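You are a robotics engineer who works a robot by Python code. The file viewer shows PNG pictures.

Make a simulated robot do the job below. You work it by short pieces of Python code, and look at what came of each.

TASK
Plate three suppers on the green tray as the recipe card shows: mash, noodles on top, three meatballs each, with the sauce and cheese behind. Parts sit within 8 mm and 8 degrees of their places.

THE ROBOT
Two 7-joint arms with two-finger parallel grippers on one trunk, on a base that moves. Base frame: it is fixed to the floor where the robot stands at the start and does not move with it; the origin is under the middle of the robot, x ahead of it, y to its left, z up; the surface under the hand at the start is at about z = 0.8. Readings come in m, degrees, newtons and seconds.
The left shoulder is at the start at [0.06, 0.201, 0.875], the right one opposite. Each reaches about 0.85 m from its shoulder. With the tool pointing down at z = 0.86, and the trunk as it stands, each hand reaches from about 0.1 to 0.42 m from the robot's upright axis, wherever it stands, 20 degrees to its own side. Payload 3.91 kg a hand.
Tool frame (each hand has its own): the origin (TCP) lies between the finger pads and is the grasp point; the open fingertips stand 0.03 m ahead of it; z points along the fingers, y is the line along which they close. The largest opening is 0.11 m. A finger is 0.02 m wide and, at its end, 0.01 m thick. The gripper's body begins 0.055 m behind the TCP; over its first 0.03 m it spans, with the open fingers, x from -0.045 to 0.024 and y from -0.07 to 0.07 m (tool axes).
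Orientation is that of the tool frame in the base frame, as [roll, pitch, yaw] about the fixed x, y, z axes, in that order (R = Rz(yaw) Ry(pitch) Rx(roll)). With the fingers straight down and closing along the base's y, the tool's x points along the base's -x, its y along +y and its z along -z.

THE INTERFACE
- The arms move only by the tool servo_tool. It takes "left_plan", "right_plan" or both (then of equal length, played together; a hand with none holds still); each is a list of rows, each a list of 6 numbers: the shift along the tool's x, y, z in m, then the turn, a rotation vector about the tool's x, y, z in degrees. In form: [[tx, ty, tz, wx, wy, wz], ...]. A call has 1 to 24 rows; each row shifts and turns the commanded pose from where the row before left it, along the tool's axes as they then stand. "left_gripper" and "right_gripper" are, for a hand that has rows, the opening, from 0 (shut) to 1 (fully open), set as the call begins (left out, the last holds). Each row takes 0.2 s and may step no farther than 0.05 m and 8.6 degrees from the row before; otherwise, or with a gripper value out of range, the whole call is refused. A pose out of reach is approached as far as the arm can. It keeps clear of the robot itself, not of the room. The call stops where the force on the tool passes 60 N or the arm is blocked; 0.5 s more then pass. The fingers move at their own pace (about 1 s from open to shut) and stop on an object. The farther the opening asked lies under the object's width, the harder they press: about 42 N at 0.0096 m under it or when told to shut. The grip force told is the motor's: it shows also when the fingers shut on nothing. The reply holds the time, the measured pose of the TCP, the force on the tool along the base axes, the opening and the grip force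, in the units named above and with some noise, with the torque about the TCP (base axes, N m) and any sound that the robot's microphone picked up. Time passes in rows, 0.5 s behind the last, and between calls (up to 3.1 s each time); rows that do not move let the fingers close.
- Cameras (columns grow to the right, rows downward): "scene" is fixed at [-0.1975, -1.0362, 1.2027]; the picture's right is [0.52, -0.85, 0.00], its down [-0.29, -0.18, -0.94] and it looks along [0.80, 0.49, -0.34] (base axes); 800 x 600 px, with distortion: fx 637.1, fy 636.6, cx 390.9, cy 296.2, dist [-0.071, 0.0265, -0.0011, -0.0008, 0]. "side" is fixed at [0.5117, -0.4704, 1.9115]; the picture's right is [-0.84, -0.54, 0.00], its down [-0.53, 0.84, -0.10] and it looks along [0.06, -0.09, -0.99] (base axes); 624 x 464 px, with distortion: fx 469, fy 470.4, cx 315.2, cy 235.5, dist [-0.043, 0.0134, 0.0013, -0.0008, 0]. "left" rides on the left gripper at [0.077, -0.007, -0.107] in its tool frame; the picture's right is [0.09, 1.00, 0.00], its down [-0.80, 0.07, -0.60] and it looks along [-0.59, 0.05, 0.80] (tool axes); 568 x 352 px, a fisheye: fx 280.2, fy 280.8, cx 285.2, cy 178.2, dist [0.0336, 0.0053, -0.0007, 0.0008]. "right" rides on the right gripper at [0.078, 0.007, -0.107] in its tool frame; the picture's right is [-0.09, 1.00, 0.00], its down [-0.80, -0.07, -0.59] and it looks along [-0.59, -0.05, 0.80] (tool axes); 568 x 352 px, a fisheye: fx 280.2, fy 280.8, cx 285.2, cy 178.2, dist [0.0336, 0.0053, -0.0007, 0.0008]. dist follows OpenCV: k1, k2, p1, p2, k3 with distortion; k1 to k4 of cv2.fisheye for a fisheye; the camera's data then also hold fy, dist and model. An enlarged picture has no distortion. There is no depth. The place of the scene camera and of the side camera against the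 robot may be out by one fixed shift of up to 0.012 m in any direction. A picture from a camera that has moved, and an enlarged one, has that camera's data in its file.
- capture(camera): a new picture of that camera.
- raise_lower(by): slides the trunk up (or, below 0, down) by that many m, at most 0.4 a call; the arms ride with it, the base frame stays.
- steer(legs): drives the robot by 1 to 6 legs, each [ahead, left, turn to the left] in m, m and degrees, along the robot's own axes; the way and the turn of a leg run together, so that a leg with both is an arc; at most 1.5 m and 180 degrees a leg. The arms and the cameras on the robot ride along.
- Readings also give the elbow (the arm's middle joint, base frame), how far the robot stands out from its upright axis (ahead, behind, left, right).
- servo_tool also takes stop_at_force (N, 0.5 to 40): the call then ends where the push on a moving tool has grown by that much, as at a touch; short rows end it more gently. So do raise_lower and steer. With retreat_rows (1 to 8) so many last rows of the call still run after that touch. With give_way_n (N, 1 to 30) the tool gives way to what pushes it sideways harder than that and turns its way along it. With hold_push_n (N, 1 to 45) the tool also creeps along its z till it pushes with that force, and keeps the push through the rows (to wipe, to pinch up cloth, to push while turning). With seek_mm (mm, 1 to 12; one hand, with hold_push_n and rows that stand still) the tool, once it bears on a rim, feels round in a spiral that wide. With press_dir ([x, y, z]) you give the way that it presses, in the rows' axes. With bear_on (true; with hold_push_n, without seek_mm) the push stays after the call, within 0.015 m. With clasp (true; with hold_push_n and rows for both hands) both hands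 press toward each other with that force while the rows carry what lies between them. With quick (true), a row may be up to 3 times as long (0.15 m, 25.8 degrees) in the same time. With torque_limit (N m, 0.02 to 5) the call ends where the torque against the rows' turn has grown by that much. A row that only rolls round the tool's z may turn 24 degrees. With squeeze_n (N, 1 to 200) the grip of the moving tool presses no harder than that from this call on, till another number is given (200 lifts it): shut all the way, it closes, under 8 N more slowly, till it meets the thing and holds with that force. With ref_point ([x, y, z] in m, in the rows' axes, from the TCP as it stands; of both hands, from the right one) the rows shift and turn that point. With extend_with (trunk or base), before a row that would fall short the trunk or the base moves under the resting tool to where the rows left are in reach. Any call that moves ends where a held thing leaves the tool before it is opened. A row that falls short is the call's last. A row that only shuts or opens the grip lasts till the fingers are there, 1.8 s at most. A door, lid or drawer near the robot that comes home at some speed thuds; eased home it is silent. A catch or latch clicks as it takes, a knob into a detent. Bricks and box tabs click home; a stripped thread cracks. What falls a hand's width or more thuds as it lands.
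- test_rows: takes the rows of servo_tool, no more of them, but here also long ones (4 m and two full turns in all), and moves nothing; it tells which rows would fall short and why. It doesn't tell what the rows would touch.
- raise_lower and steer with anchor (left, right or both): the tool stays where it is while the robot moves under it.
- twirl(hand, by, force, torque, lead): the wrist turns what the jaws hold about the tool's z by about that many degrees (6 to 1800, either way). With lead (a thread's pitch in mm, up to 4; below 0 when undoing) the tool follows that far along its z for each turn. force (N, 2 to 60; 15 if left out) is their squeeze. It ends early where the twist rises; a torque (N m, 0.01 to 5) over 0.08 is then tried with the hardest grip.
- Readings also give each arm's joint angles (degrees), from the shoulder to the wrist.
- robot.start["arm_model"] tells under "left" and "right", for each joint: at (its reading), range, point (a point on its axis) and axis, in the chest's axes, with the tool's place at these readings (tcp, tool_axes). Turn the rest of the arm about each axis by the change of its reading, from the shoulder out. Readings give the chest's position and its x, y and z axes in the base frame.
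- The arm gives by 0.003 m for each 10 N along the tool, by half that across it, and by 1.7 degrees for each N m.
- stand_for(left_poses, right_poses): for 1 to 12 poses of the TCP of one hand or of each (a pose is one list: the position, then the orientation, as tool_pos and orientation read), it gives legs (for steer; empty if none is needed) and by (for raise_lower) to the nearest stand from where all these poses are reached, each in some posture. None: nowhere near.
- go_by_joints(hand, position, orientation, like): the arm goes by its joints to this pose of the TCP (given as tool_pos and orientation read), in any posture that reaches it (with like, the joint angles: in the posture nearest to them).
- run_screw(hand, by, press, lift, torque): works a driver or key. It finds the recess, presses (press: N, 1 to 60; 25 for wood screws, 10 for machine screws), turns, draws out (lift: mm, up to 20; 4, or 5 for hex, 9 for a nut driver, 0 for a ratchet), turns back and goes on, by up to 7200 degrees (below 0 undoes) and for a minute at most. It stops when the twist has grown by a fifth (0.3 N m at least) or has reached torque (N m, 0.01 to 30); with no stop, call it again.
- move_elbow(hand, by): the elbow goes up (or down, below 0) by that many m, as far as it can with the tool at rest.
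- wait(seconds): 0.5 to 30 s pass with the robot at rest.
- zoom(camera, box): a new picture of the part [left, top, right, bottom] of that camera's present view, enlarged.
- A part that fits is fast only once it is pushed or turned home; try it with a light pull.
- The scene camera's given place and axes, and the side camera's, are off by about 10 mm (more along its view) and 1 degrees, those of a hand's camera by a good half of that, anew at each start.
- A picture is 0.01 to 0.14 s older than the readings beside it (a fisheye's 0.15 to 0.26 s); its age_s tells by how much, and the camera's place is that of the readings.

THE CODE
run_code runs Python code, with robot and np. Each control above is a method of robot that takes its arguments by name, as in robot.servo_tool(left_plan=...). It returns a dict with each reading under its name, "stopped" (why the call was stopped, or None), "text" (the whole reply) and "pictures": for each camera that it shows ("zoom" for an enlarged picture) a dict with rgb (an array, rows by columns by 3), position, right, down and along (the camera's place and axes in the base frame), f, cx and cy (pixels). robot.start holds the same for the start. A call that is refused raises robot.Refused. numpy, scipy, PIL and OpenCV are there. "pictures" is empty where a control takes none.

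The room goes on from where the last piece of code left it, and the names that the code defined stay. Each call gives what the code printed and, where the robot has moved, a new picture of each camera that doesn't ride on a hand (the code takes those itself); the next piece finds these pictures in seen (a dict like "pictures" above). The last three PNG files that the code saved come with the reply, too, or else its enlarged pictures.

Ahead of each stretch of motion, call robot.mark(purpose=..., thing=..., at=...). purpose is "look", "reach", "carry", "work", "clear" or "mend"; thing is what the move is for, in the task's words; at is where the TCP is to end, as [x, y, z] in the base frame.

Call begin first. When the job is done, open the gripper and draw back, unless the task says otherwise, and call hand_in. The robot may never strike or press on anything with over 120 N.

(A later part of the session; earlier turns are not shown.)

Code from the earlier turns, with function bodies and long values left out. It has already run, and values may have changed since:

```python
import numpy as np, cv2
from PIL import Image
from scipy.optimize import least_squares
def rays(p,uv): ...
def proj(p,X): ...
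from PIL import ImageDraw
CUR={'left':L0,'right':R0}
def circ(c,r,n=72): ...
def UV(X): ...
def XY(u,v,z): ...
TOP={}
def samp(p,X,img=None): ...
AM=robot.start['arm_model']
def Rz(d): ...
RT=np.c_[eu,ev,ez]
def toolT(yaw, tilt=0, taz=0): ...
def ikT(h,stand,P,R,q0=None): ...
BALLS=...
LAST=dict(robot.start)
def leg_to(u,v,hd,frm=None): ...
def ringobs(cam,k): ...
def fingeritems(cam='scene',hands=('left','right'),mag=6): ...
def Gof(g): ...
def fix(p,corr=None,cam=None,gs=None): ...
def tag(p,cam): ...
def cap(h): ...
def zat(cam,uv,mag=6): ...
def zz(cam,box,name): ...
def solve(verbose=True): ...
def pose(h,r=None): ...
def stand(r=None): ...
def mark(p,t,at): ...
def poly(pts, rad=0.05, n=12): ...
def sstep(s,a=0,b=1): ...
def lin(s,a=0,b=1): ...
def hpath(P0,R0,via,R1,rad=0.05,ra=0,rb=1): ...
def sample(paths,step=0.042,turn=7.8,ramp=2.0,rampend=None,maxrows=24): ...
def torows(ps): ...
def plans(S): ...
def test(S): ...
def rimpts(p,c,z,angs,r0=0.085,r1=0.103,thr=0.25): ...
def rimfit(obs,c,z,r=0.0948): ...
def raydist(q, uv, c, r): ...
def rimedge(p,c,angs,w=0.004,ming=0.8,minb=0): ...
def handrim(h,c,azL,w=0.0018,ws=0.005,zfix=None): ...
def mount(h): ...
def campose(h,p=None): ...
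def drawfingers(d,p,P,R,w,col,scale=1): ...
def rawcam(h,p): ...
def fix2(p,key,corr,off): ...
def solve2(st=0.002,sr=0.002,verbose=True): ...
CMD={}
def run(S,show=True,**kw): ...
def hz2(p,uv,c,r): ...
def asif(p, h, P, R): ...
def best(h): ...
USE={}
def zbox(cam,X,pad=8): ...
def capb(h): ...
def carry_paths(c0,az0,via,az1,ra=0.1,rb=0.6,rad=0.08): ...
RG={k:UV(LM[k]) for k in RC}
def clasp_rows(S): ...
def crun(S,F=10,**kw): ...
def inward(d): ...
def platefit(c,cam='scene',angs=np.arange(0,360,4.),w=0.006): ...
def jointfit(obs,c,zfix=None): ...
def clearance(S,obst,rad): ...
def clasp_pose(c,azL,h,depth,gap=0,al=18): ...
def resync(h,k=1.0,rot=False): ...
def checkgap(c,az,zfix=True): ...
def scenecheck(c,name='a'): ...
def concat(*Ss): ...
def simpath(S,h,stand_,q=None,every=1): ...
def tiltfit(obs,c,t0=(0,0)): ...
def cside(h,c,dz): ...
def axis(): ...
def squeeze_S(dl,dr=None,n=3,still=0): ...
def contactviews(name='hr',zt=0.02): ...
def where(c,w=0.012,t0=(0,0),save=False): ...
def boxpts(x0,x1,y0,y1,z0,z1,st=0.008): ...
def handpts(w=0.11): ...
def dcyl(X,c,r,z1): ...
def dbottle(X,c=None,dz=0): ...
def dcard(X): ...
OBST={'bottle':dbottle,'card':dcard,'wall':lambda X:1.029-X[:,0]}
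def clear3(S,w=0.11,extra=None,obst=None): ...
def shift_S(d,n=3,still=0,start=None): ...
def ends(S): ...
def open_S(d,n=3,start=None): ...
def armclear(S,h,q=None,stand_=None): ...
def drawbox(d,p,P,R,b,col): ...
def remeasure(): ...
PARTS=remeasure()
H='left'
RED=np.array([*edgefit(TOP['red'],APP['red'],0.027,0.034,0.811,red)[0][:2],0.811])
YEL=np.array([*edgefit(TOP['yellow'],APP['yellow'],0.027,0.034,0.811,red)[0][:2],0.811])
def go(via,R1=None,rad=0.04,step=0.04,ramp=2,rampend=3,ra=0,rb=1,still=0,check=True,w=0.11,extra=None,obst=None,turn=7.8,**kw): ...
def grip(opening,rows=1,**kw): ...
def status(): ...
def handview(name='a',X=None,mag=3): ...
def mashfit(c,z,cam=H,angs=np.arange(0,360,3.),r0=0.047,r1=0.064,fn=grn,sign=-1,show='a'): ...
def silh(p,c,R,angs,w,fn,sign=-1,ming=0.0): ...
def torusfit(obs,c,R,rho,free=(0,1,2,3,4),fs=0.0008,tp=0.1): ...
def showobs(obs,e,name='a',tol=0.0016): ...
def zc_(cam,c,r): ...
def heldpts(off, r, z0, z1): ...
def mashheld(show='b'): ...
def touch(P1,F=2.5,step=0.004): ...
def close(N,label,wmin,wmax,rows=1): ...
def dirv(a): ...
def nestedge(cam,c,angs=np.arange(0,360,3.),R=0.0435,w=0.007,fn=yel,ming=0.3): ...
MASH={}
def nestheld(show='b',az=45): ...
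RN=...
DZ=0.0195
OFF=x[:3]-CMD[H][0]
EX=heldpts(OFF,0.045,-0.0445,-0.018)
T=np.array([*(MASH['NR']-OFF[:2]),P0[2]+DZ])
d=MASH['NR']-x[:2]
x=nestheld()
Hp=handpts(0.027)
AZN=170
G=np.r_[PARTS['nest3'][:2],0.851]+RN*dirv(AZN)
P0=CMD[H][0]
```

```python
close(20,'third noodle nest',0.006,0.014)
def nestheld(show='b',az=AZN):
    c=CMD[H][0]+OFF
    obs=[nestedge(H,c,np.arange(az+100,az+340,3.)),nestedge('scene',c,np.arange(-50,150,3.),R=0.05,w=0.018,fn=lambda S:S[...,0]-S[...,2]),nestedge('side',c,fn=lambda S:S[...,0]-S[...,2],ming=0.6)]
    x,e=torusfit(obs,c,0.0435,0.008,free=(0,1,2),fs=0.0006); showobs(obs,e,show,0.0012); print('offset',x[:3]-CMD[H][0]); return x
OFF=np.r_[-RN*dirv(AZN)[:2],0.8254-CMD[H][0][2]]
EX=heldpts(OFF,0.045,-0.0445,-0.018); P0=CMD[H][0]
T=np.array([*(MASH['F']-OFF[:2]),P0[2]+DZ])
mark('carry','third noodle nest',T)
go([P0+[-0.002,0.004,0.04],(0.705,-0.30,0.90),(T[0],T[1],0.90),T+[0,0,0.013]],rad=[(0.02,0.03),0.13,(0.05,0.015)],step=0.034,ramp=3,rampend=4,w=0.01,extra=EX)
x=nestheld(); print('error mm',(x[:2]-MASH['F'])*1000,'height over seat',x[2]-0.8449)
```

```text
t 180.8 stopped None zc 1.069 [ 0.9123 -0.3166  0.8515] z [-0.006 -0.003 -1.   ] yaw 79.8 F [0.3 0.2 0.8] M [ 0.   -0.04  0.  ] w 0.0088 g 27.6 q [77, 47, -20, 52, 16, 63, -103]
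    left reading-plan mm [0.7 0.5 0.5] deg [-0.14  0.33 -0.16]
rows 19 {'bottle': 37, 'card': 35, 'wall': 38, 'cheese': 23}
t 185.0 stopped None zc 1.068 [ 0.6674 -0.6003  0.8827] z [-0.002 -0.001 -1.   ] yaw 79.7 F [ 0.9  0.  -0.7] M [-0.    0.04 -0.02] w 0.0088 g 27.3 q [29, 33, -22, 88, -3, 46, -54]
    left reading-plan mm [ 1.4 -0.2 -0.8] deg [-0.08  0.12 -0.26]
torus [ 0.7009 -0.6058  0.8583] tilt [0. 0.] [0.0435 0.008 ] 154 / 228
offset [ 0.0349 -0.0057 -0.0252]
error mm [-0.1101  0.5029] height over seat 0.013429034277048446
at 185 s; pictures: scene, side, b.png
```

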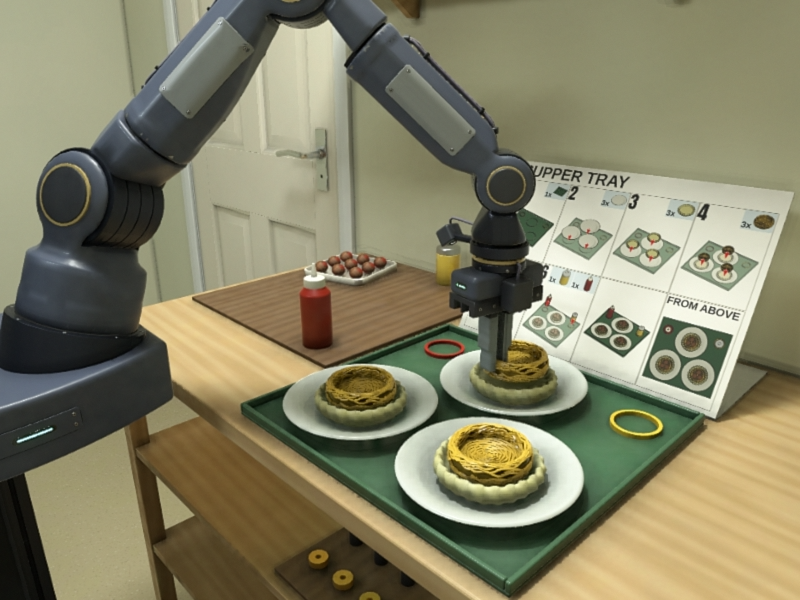

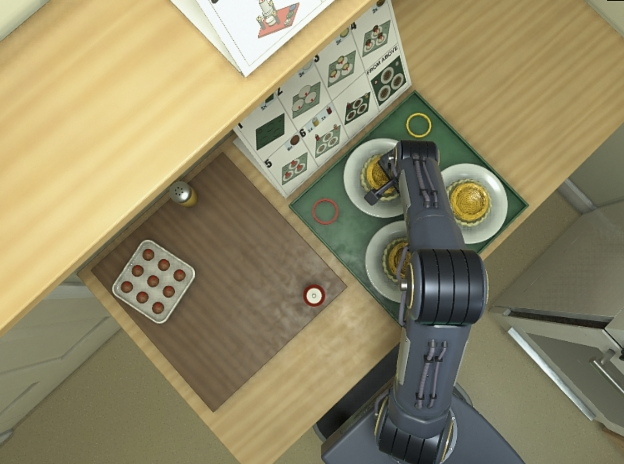

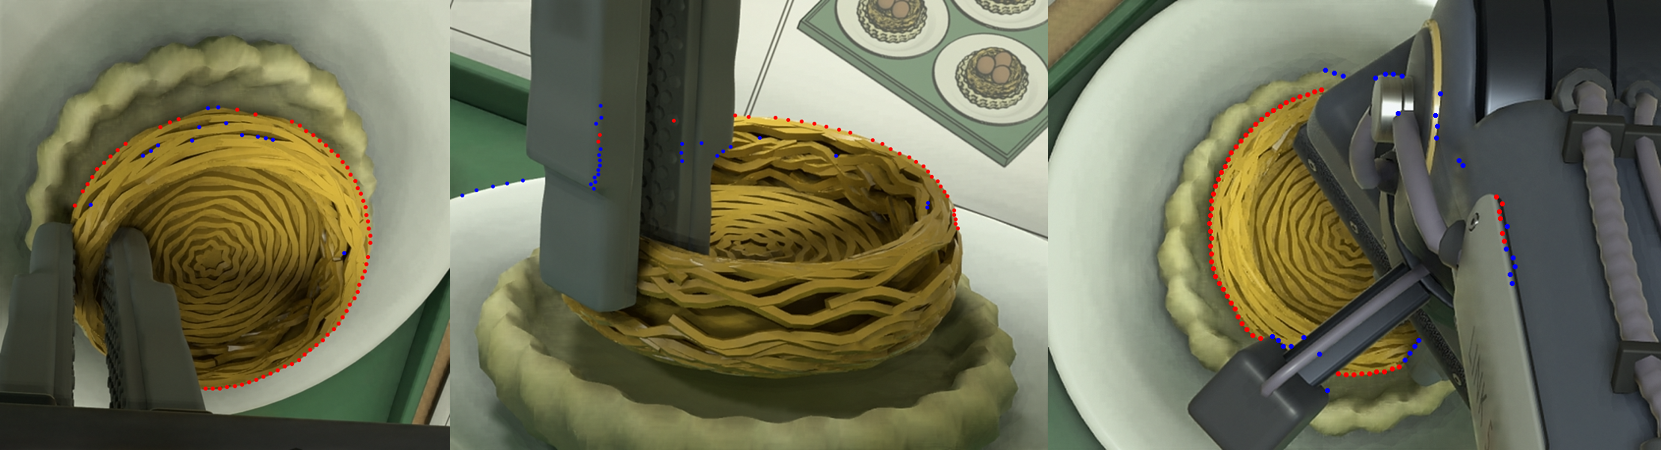

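```python
d=MASH['F']-x[:2]
r=touch(CMD[H][0]+[d[0],d[1],-0.017],F=2.5,step=0.005)
x=nestheld(); print('seat',x[2])
if abs(x[2]-0.8449)<0.002:
    mark('clear','third noodle nest',CMD[H][0]); grip(0.24,1)
pc=zz('scene',[632,308,742,408],'card')
pc2=zz('side',[358,48,414,112],'card2')
```

```text
t 186.5 stopped stopped in row 4 (left hand): the force on the tool changed by as much as was asked; the commanded pose now lies on the row's line, as far along as the tool got zc 1.068 [ 0.6662 -0.6017  0.87  ] z [-0.002 -0.003 -1.   ] yaw 79.7 F [-0.3  0.6  0.7] M [ 0.03 -0.    0.  ] w 0.0088 g 27.6 q [30, 34, -22, 88, -2, 45, -54]
   ["stopped in row 4 (left hand): the force on the tool changed by as much as was asked; the commanded pose now lies on the row's line, as far along as the tool got"]
    left reading-plan mm [ 0.  -1.1  3.5] deg [-0.18  0.13 -0.26]
touched at [ 0.6661 -0.6005  0.8706]
torus [ 0.701  -0.6066  0.8456] tilt [0. 0.] [0.0435 0.008 ] 142 / 233
offset [ 0.0349 -0.0061 -0.0249]
seat 0.8456238945607367
t 187.3 stopped None zc 1.068 [ 0.6654 -0.6004  0.8688] z [-0.004 -0.001 -1.   ] yaw 79.7 F [0.1 0.4 0.1] M [0.01 0.01 0.02] w 0.0266 g 0.2 q [30, 34, -22, 88, -2, 45, -54]
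    left reading-plan mm [-0.7  0.  -1.8] deg [-0.06  0.21 -0.26]
at 187 s; pictures: scene, side, b.png, card.png, card2.png
```

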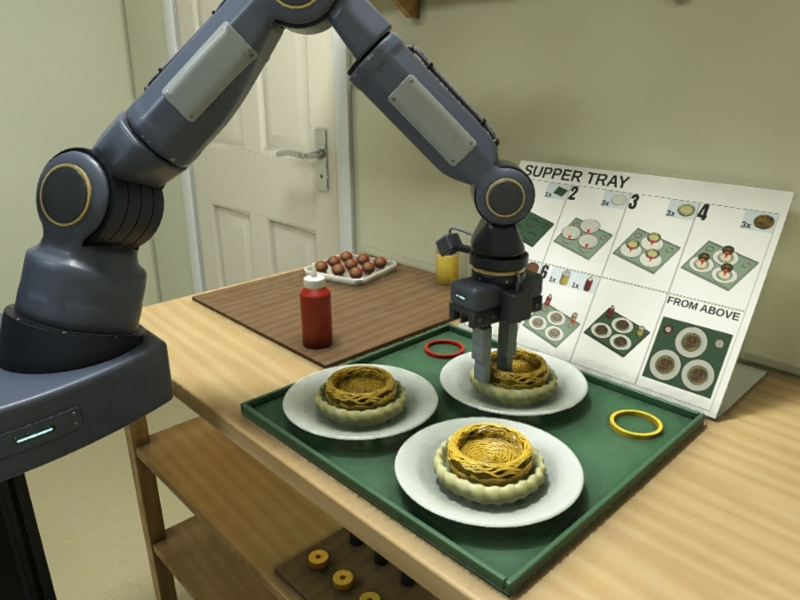

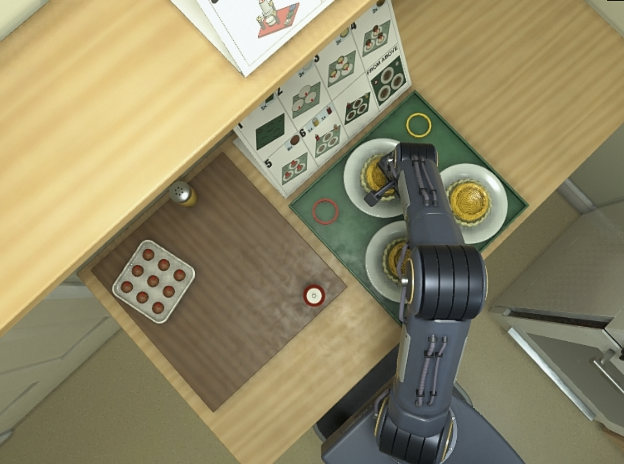

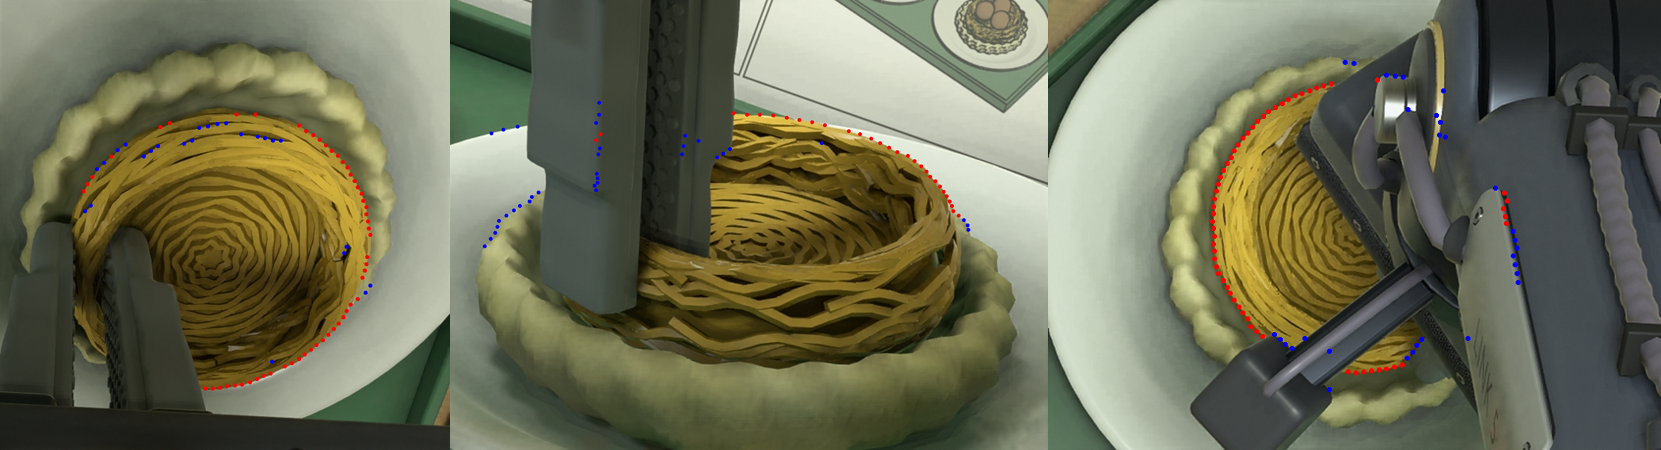

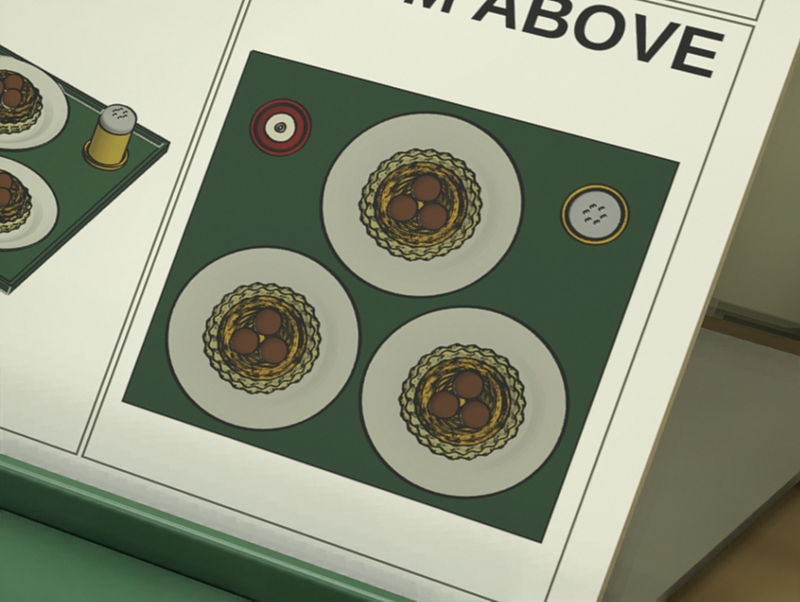

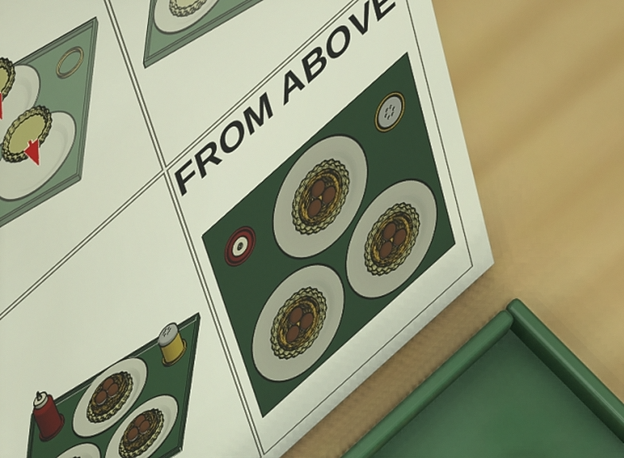

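```python
src=np.float32([[252,50],[680,163],[541,543],[122,401]])
dst=np.float32([[0.8075,-0.397],[0.8075,-0.8165],[0.417,-0.8165],[0.417,-0.397]])
Hm=cv2.getPerspectiveTransform(src,dst)
def cm(p): return cv2.perspectiveTransform(np.float32([p]),Hm)[0]
print('red',cm([(280.5,127)]),RED[:2],'yel',cm([(595,213.5)]),YEL[:2])
for k,bs_ in(('F',[(426.5,188),(402,207.5),(433,216)]),('NL',[(267,320.5),(244,340.5),(273,349.5)]),('NR',[(468,385),(443,405),(474.5,414.5)])):
    P=cm(bs_); c=P.mean(0); print(k,c,RG['ring'+k][:2],[(round(float(np.linalg.norm(p-c))*1000,1),round(float(np.degrees(np.arctan2(*(p-c)[::-1]))))) for p in P])
M=np.array([[0,-2400,-0.39*2400],[-2400,0,0.815*2400],[0,0,1.]])@Hm
Image.fromarray(cv2.warpPerspective(pc['rgb'],M,(1040,980),flags=cv2.INTER_CUBIC)).save('a.png')
pb=zbox('side',circ(XY(0.886,-0.05,0.826),0.085),5); TOP['balls']=pb
def ballfit(p,c,R=0.0135,w=0.005):
    fn=lambda S:np.log(S[...,2]+10)
    return p,silh(p,c,R,np.arange(0,360,8.),w,fn,sign=1)
def spherefit(obs,c,R=0.0135,free=(0,1,3)):
    x0=np.r_[c,R]; free=list(free)
    def res(y):
        x=x0.copy(); x[free]=y; out=[]
        for p,uv in obs:
            q=fix(p); d=UV(rays(q,uv)); w=x[:3]-UV(q['position']); out.append(np.linalg.norm(w-(d@w)[:,None]*d,axis=1)-x[3])
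        return np.concatenate(out)
    f=least_squares(res,x0[free],loss='cauchy',f_scale=0.0005,x_scale=0.001); x=x0.copy(); x[free]=f.x; return x,f.fun
BP=[]
for b in BALLS:
    c=np.r_[b+[0.0012,0],0.826]; x,e=spherefit([ballfit(pb,c)],c); BP.append(x[:2]); print(x,np.abs(e).max().round(4))
BP=np.array(BP)
p=zz('scene',[318,248,368,282],'c')
```

```text
red [[ 0.7376 -0.4515]] [ 0.7373 -0.452 ] yel [[ 0.7382 -0.7609]] [ 0.7376 -0.7615]
F [ 0.7006 -0.6063] [ 0.7006 -0.6067] [(17.0, -1), (17.6, 120), (17.3, -119)]
NL [ 0.5247 -0.5061] [ 0.525 -0.507] [(17.7, 1), (17.3, 121), (17.4, -120)]
NR [ 0.5238 -0.7062] [ 0.5251 -0.7066] [(17.3, 0), (17.5, 121), (17.2, -119)]
[0.9188 0.0035 0.826  0.0134] 0.0006
[ 0.9299 -0.039   0.826   0.0134] 0.0005
[ 0.941  -0.0814  0.826   0.0134] 0.0005
[ 0.8763 -0.0076  0.826   0.0134] 0.0006
[ 0.8874 -0.0501  0.826   0.0135] 0.0005
[ 0.8985 -0.0926  0.826   0.0135] 0.0005
[ 0.8338 -0.0188  0.826   0.0134] 0.0007
[ 0.8449 -0.0613  0.826   0.0135] 0.0005
[ 0.856  -0.1037  0.826   0.0135] 0.0005
at 187 s; pictures: a.png, c.png
```

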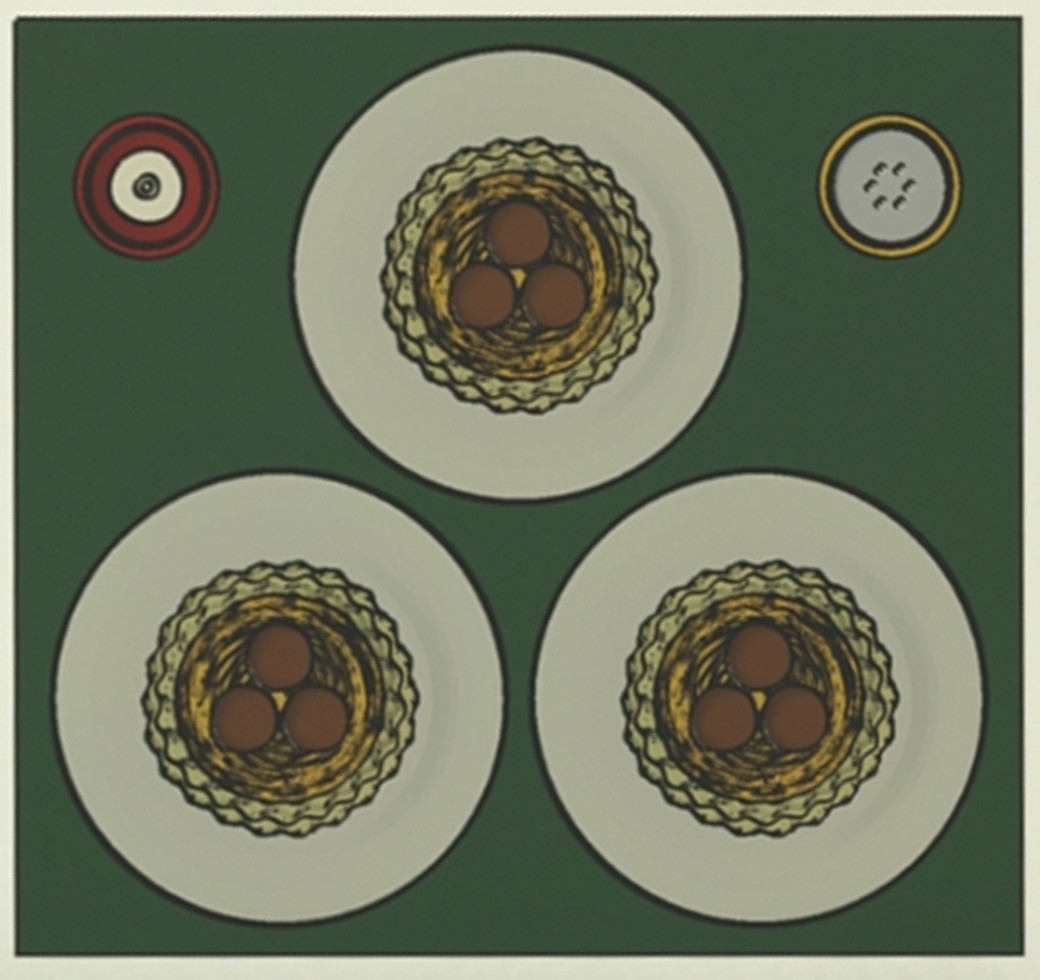

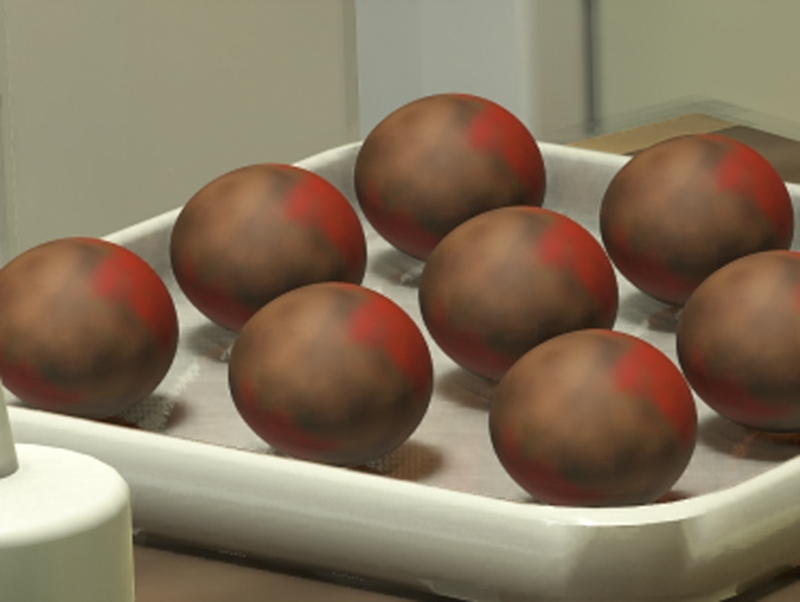

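```python
print(BP)
p=cap('scene'); Image.fromarray(p['rgb']).save('s0.png')
p=cap('side'); Image.fromarray(p['rgb']).save('s1.png')
```

```text
[[ 0.9188  0.0035]
 [ 0.9299 -0.039 ]
 [ 0.941  -0.0814]
 [ 0.8763 -0.0076]
 [ 0.8874 -0.0501]
 [ 0.8985 -0.0926]
 [ 0.8338 -0.0188]
 [ 0.8449 -0.0613]
 [ 0.856  -0.1037]]
at 187 s; pictures: s0.png, s1.png
```

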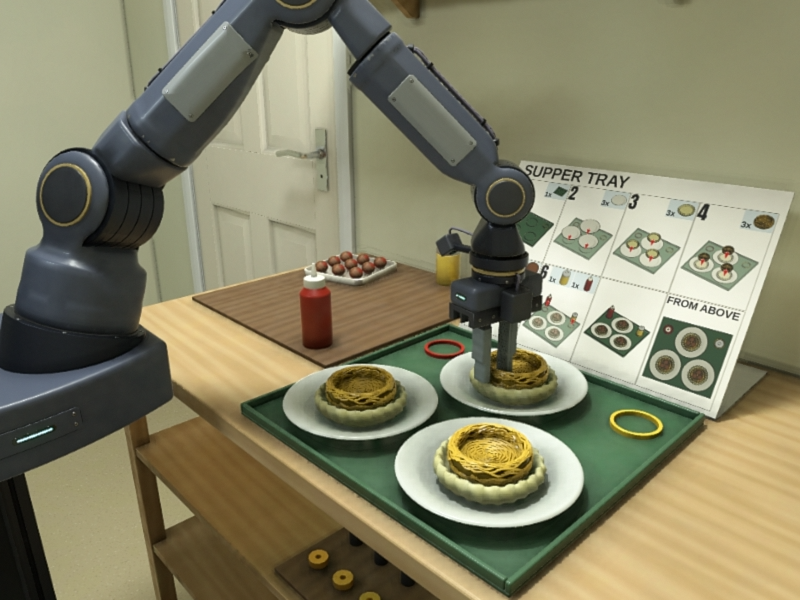

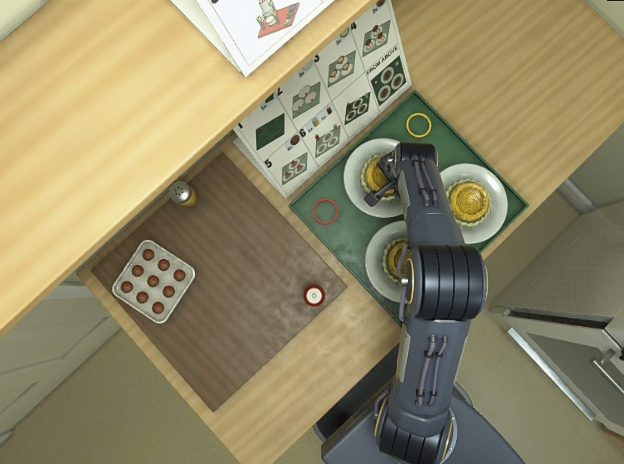

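```python
p=zz('scene',[630,290,750,410],'c0')
p=zz('side',[100,230,210,335],'c1')
p=zz('scene',[295,235,405,300],'c2')
```

```text
at 187 s; pictures: c0.png, c1.png, c2.png
```

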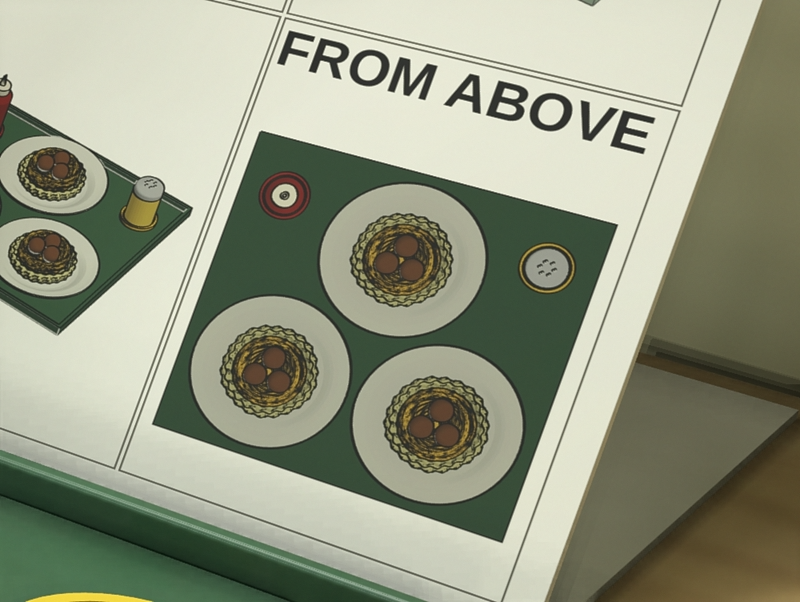

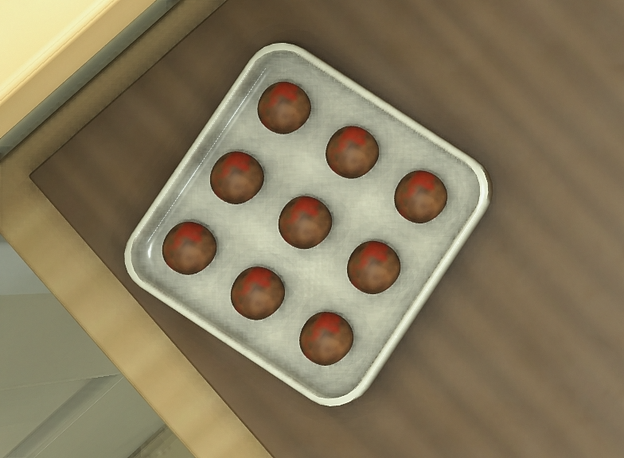

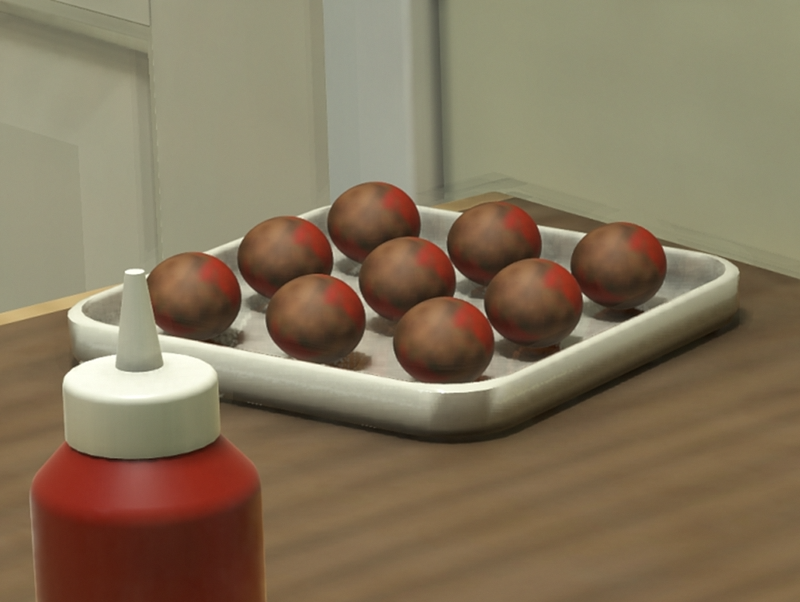

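```python
ZB=0.826; DB=0.0025; RB=0.0163; ZREL=0.8565
NEST={'NR':np.array([0.5254,-0.7064]),'F':np.array([0.7010,-0.6064]),'NL':np.array([0.5250,-0.5075])}
# kind: (place az, pick yaw, place yaw, tilt, ball offset along tool x)
KIND={'A':(120,150,120,0,-0.003),'B':(0,195,180,12,0.003),'C':(240,240,240,0,-0.003)}
JOBS=[(8,'NR','A'),(2,'NR','B'),(5,'NR','C'),(7,'F','C'),(1,'F','B'),(4,'F','A'),(6,'NL','A'),(0,'NL','B'),(3,'NL','C')]
def jobposes(j,ball=None,boff=None):
    i,n,k=JOBS[j]; az,y0,y1,tl,off=KIND[k]
    R0=toolT(y0,tl,y0-180); R1=toolT(y1,tl,y1-180); b=np.array([off,0,0.03-DB])
    B=np.r_[BP[i],ZB] if ball is None else ball
    T=np.r_[NEST[n],ZREL]+RB*dirv(az)
    return B-R0@b,R0,T-R1@(b if boff is None else boff),R1,B,T
q=LAST[H+'_joint angles']
for j in range(9):
    P0,R0,P1,R1,B,T=jobposes(j)
    q0,e0,_=ikT(H,stand(),P0,R0,q); q1,e1,_=ikT(H,stand(),P1,R1,q)
    print(JOBS[j],P0.round(4),np.round(q0).astype(int),round(e0*1000,1),'|',P1.round(4),np.round(q1).astype(int),round(e1*1000,1))
print([ (round(a,0),round(b,0)) for a,b in AM[H]['range']] if 'range' in AM[H] else AM[H].keys())
P0,R0,P1,R1,B,T=jobposes(0)
Pc=CMD[H][0]
via=[Pc+[0,0,0.055],np.array([0.745,-0.36,0.925]),P0+[0,0,0.065],P0+[0,0,0.03]]
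S=sample({H:hpath(*CMD[H],via,R0,rad=[(0.022,0.05),0.1,(0.06,0.03)],ra=0.07,rb=0.9)},step=0.045,ramp=3,rampend=3)
print(len(S[H])-1,clear3(S,0.036)); test(S)
print(np.array([p for p,_ in S[H]]).round(3))
```

```text
(8, 'NR', 'A') [ 0.8534 -0.1022  0.8535] [ 95  44 -29  65  32  59 -65] 0.0 | [ 0.5158 -0.6897  0.884 ] [  0  40 -33  91   4  45   3] 0.0
(2, 'NR', 'B') [ 0.9383 -0.0822  0.8535] [ 95  53 -35  48  42  57 -20] 0.0 | [ 0.5389 -0.7064  0.884 ] [-15  52 -56  89  18  42  56] 0.0
(5, 'NR', 'C') [ 0.897  -0.0952  0.8535] [ 92  54 -46  48  48  71  24] 0.0 | [ 0.5157 -0.7231  0.884 ] [-14  56 -60  83  35  55 104] 0.0
(7, 'F', 'C') [ 0.8434 -0.0639  0.8535] [ 91  49 -46  63  49  66  14] 0.1 | [ 0.6913 -0.6231  0.884 ] [ 11  48 -59  79  34  56  83] 0.1
(1, 'F', 'B') [ 0.9272 -0.0397  0.8535] [101  54 -34  46  44  58 -24] 0.2 | [ 0.7145 -0.6064  0.884 ] [ 11  43 -52  86  17  40  32] 0.0
(4, 'F', 'A') [ 0.8848 -0.0486  0.8535] [103  52 -28  47  33  68 -65] 0.1 | [ 0.6914 -0.5897  0.884 ] [ 26  35 -31  85   6  48 -23] 0.1
(6, 'NL', 'A') [ 0.8312 -0.0173  0.8535] [105  47 -28  61  35  62 -75] 0.1 | [ 0.5154 -0.4908  0.884 ] [  0  18 -43 128  -8  26  -3] 0.1
(0, 'NL', 'B') [0.9161 0.0028 0.8535] [106  55 -33  43  46  60 -28] 0.1 | [ 0.5385 -0.5075  0.884 ] [-22  33 -67 128  13  18  42] 0.0
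(3, 'NL', 'C') [ 0.8748 -0.0102  0.8535] [102  57 -45  44  50  74  17] 0.0 | [ 0.5154 -0.5242  0.884 ] [-21  35 -69 123  33  33  84] 0.0
[(-129.0, 129.0), (-84.0, 118.0), (-147.0, 147.0), (2.0, 152.0), (-164.0, 164.0), (-115.0, 115.0), (-172.0, 172.0)]
17 {'bottle': 92, 'card': 83, 'wall': 102, 'cheese': 121}
17 rows: every row is in reach
[[ 0.666 -0.6    0.871]
 [ 0.666 -0.6    0.879]
 [ 0.666 -0.6    0.899]
 [ 0.672 -0.584  0.922]
 [ 0.685 -0.543  0.925]
 [ 0.699 -0.501  0.925]
 [ 0.712 -0.46   0.925]
 [ 0.726 -0.418  0.925]
 [ 0.741 -0.377  0.925]
 [ 0.756 -0.337  0.924]
 [ 0.772 -0.297  0.923]
 [ 0.789 -0.256  0.922]
 [ 0.805 -0.216  0.921]
 [ 0.822 -0.176  0.92 ]
 [ 0.839 -0.136  0.918]
 [ 0.85  -0.109  0.906]
 [ 0.853 -0.102  0.89 ]
 [ 0.853 -0.102  0.884]]
at 187 s; pictures: scene, side
```

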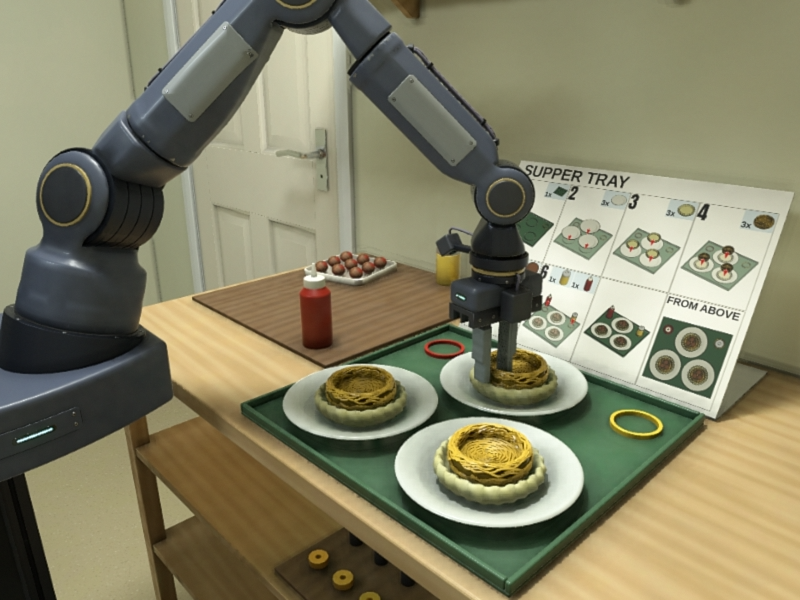

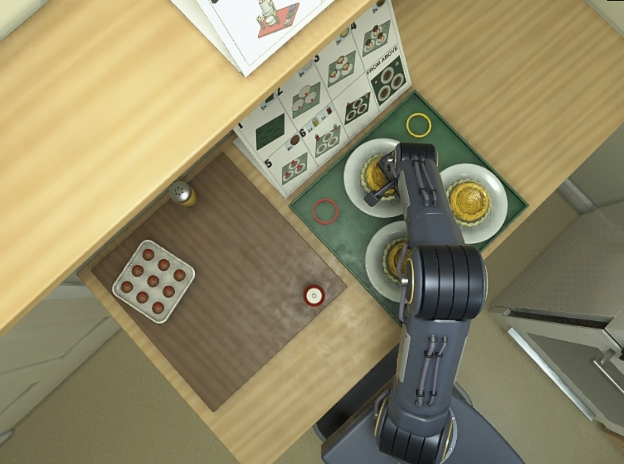

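```python
mark('reach','meatball',P0)
via=[Pc+[0,0,0.055],np.array([0.745,-0.36,0.925]),P0+[0,0,0.065],P0+[0,0,0.025]]
r=go(via,R0,rad=[(0.022,0.05),0.1,(0.06,0.03)],ra=0.07,rb=0.9,step=0.045,ramp=3,rampend=3,w=0.036,left_gripper=0.036/0.11)
status()
p=handview('a',XY(*B),3)
capb(H); Image.fromarray(CUR[H]['rgb']).save('b.png'); USE.clear()
```

```text
rows 17 {'bottle': 91, 'card': 82, 'wall': 102, 'cheese': 119}
t 191.7 stopped None zc 1.068 [ 0.8535 -0.1033  0.8766] z [-0.002 -0.001 -1.   ] yaw 149.9 F [ 0.4 -0.2 -0.3] M [-0.01 -0.   -0.01] w 0.0362 g 0.1 q [93, 42, -32, 64, 33, 63, -66]
    left reading-plan mm [ 0.1 -1.1 -1.9] deg [-0.04  0.14 -0.06]
t 191.7 stopped None zc 1.068 [ 0.8535 -0.1033  0.8766] z [-0.002 -0.001 -1.   ] yaw 149.9 F [ 0.4 -0.2 -0.3] M [-0.01 -0.   -0.01] w 0.0362 g 0.1 q [93, 42, -32, 64, 33, 63, -66]
at 192 s; pictures: scene, side, a.png, b.png
```

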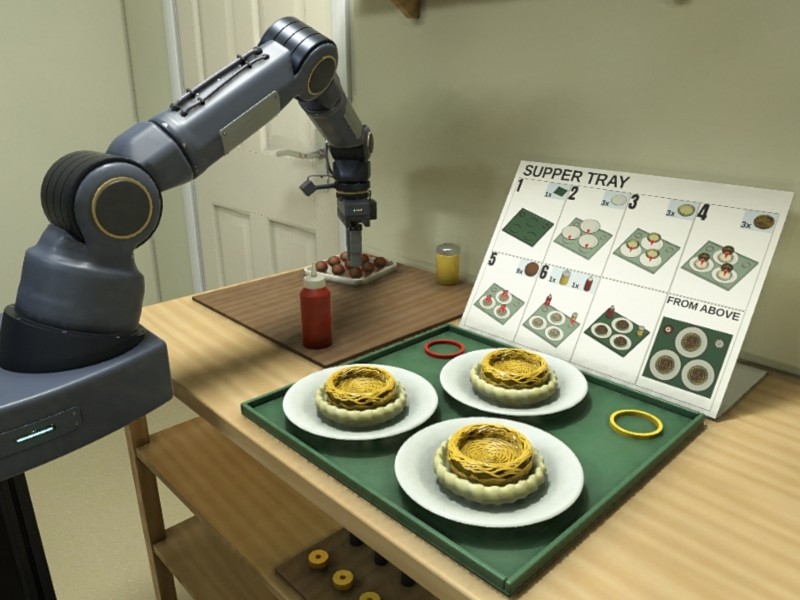

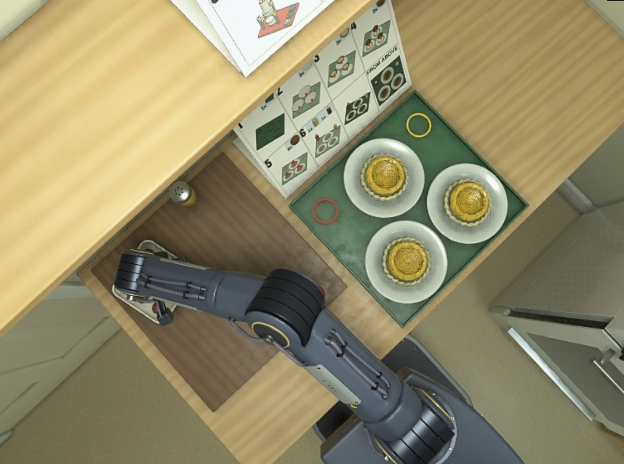

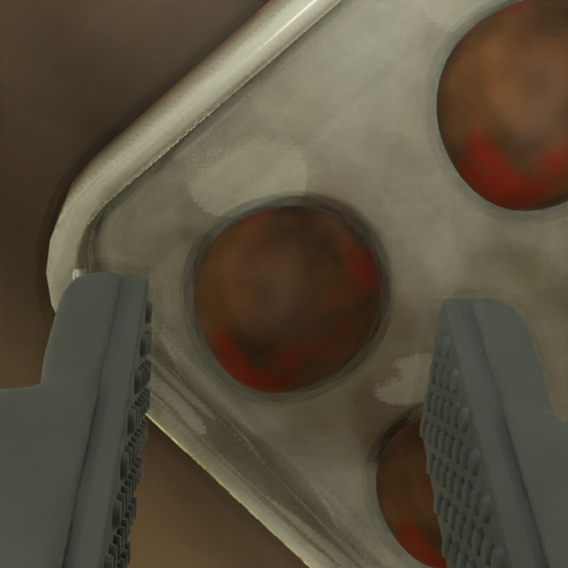

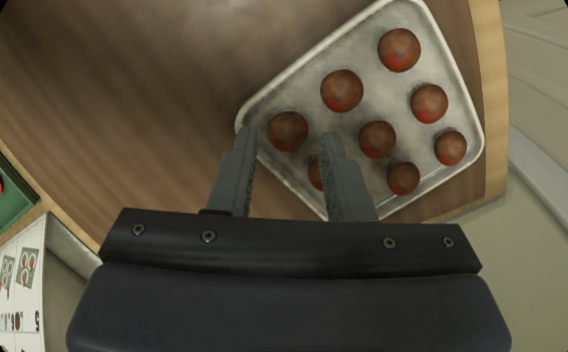

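```python
def ellres(p,uv,c,a,b):
    q=fix(p); d=UV(rays(q,uv)); s=np.array([1,1,a/b]); d=d*s; d/=np.linalg.norm(d,axis=1)[:,None]
    w=(np.array(c)-UV(q['position']))*s
    return np.linalg.norm(w-(d@w)[:,None]*d,axis=1)-a
def elledge(p,c,a=0.0135,b=0.0122,w=0.004,fn=None,sign=1,n=48):
    # edge points around the silhouette of an upright spheroid
    fn=fn or (lambda S:np.log(S[...,2]+10))
    q=fix(p); o=UV(q['position']); s=np.array([1,1,a/b]); v=(np.array(c)-o)*s; v/=np.linalg.norm(v)
    e1=np.cross(v,[0.3,0.2,1.0]); e1/=np.linalg.norm(e1); e2=np.cross(v,e1)
    an=np.linspace(0,2*np.pi,n,endpoint=False); rr=np.arange(a-w,a+w,0.0001)
    D=(np.cos(an)[:,None]*e1+np.sin(an)[:,None]*e2)/s
    X=np.array(c)+D[:,None,:]*rr[None,:,None]
    S_,uv=samp(p,X@RT.T); g=cv2.GaussianBlur(fn(S_),(9,1),2); d=np.gradient(g,axis=1)*sign
    j=d[:,3:-3].argmax(1)+3; i=np.arange(n); o=uv[i,j]
    ok=(o[:,0]>2)&(o[:,1]>2)&(o[:,0]<p['rgb'].shape[1]-3)&(o[:,1]<p['rgb'].shape[0]-3); return o[ok]
def ellfit(obs,c,a=0.0135,b=0.0122,free=(0,1)):
    x0=np.r_[c,a,b]; free=list(free)
    def res(y):
        x=x0.copy(); x[free]=y; return np.concatenate([ellres(p,uv,x[:3],x[3],x[4]) for p,uv in obs])
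    f=least_squares(res,x0[free],loss='cauchy',f_scale=0.0004,x_scale=0.001); x=x0.copy(); x[free]=f.x; return x,f.fun
HB={}
for i in (8,7,6,4,3,1,0):
    c=np.r_[BP[i],ZB]; capb(H); p=asif(zat(H,proj(fix(CUR[H]),XY(*c))[0],4),H,*USE[H]); USE.clear()
    uv=elledge(p,c); HB[i]=(p,uv)
    x,e=ellfit([(p,uv)],c,free=(0,1,2)); x2,e2=ellfit([(p,uv)],c,free=(0,1,3,4))
    print(i,((x[:3]-c)*1000).round(1),round(np.median(abs(e))*1000,2),'|',((x2[:2]-c[:2])*1000).round(1),(x2[3:]*1000).round(2),round(np.median(abs(e2))*1000,2))
def resall(y): return np.concatenate([ellres(p,uv,np.r_[BP[i],ZB]+y[:3],y[3],y[4]) for i,(p,uv) in HB.items()])
f=least_squares(resall,[0,0,0,0.0135,0.0122],loss='cauchy',f_scale=0.0004,x_scale=0.001); print((f.x*1000).round(2),np.median(abs(f.fun))*1000)
p,uv=HB[8]; showobs([HB[8],HB[7]],f.fun,'a')
print(pose(H)[0],campose(H)[0],CMD[H][0])
p=zbox('scene',circ(XY(*P0),0.04),12); Image.fromarray(p['rgb']).save('b.png')
```

```text
8 [-1.9  1.1  4.7] 0.23 | [0.3 0.2] [13.91 12.1 ] 0.24
7 [-1.   0.   2.1] 0.15 | [-0.   0.2] [13.86  9.22] 0.15
6 [-1.  -0.4  1.9] 0.24 | [-0.3  0.3] [13.83  9.69] 0.17
4 [-1.9 -0.1  2.4] 0.29 | [0.  0.3] [13.8  11.01] 0.25
3 [-1.5 -0.4  1.6] 0.27 | [-0.   0.5] [13.84 10.1 ] 0.16
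1 [0.  0.2 0.5] 0.38 | [0.5 0.3] [13.84 10.63] 0.21
0 [ 1.8  1.2 -1.6] 0.27 | [0.4 0.5] [13.86 10.53] 0.17
[-0.4   0.17  0.83 13.73 10.5 ] 0.20274018951774597
[ 0.8535 -0.1033  0.8766] [ 0.8534 -0.1022  0.8785] [ 0.8534 -0.1022  0.8785]
at 192 s; pictures: a.png, b.png
```

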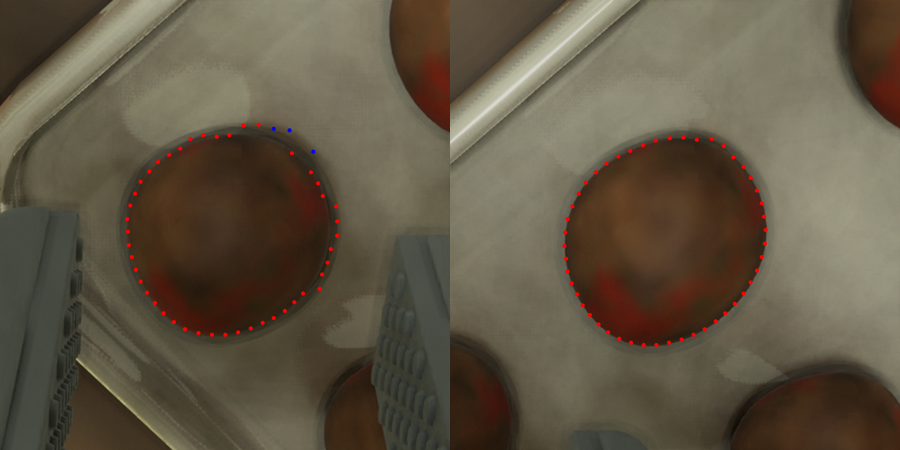

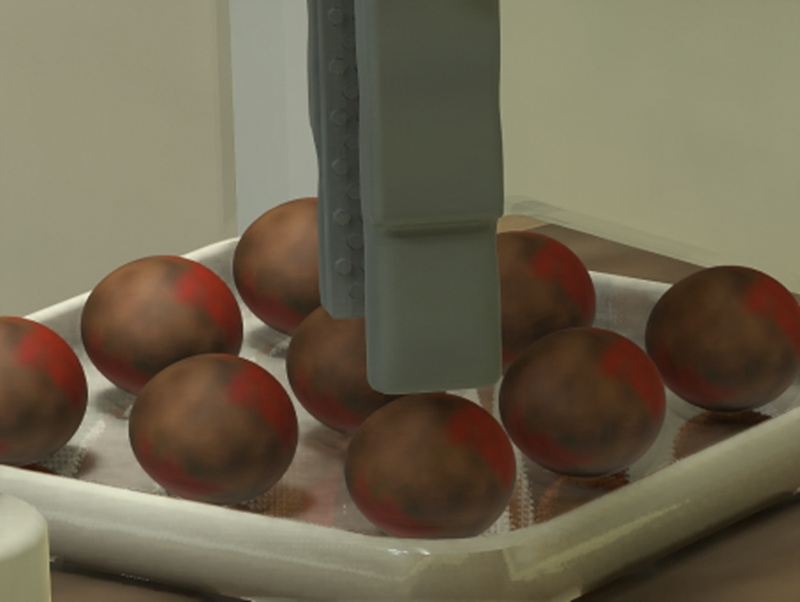

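```python
p=zbox('scene',circ(XY(*P0),0.04),12)
im=Image.fromarray(p['rgb']); d=ImageDraw.Draw(im)
drawfingers(d,p,CMD[H][0],CMD[H][1],0.036,'yellow')
for i in (8,7,5,2,3):
    c=np.r_[BP[i],ZB]; uv=elledge(p,c,b=0.012,w=0.003); x,e=ellfit([(p,uv)],c,free=(1,2,3,4))
    print(i,((x[:3]-c)*1000).round(1),(x[3:]*1000).round(2),round(np.median(abs(e))*1000,2))
    for u,v in uv: d.ellipse([u-1.5,v-1.5,u+1.5,v+1.5],fill='cyan')
    u,v=proj(fix(p),XY(*c))[0]; d.line([u-8,v,u+8,v],fill='white'); d.line([u,v-8,u,v+8],fill='white')
im.save('b.png')
```

```text
8 [ 0.  -0.3  0.2] [13.84 12.19] 0.19
7 [ 0.  -0.2 -0. ] [13.85 12.61] 0.2
5 [ 0.  -0.3 -0. ] [13.8  12.22] 0.2
2 [ 0.  -0.2  0. ] [13.64 12.44] 0.2
3 [ 0.  -0.   0.2] [13.83 12.1 ] 0.11
at 192 s; pictures: b.png
```

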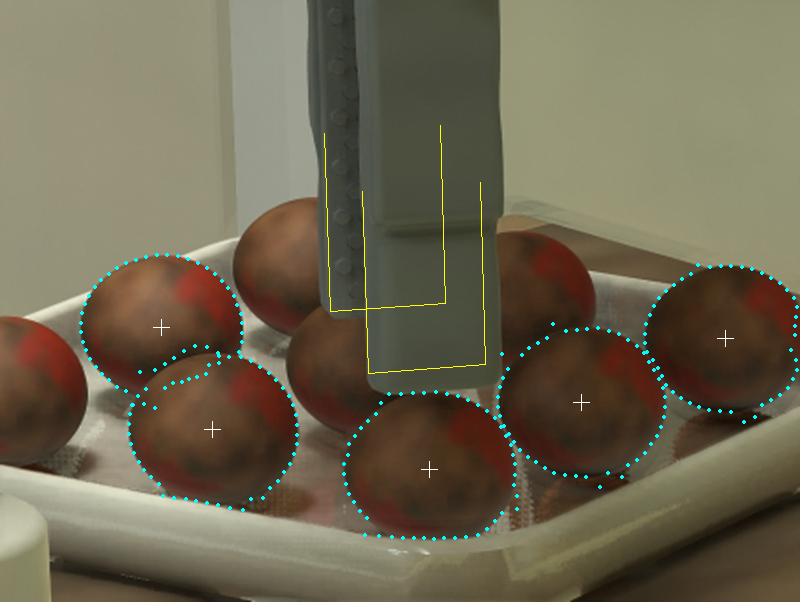

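```python
CMD[H]=(CMD[H][0]-[0,0,0.0009],CMD[H][1]); BP=BP+[0.0001,0.0002]; RB=0.0168
P0,R0,P1,R1,B,T=jobposes(0)
mark('reach','meatball',P0)
r=go([P0],step=0.012,ramp=1,rampend=2,check=False)
w=close(8,'meatball',0.020,0.031)
status()
p=handview('a',None,3)
p=zbox('scene',circ(XY(*(P0-[0,0,0.02])),0.04),12); Image.fromarray(p['rgb']).save('b.png')
```

```text
t 192.8 stopped None zc 1.068 [ 0.8536 -0.1032  0.8532] z [-0.002 -0.001 -1.   ] yaw 149.9 F [1.1 1.  1.5] M [ 0.01 -0.01  0.04] w 0.0361 g 0.1 q [93, 45, -33, 64, 35, 61, -67]
    left reading-plan mm [ 0.1 -1.2 -0.3] deg [-0.04  0.14 -0.06]
t 193.9 stopped None zc 1.068 [ 0.8518 -0.1032  0.8536] z [-0.005 -0.005 -1.   ] yaw 149.8 F [-0.2 -1.8  2.5] M [-0.07  0.06  0.02] w 0.0262 g 9.7 q [93, 45, -32, 64, 35, 61, -67]
    left reading-plan mm [-1.7 -1.1  0.1] deg [-0.3   0.29 -0.16]
t 193.9 stopped None zc 1.068 [ 0.8518 -0.1032  0.8536] z [-0.005 -0.005 -1.   ] yaw 149.8 F [-0.2 -1.8  2.5] M [-0.07  0.06  0.02] w 0.0262 g 9.7 q [93, 45, -32, 64, 35, 61, -67]
at 194 s; pictures: scene, side, a.png, b.png
```

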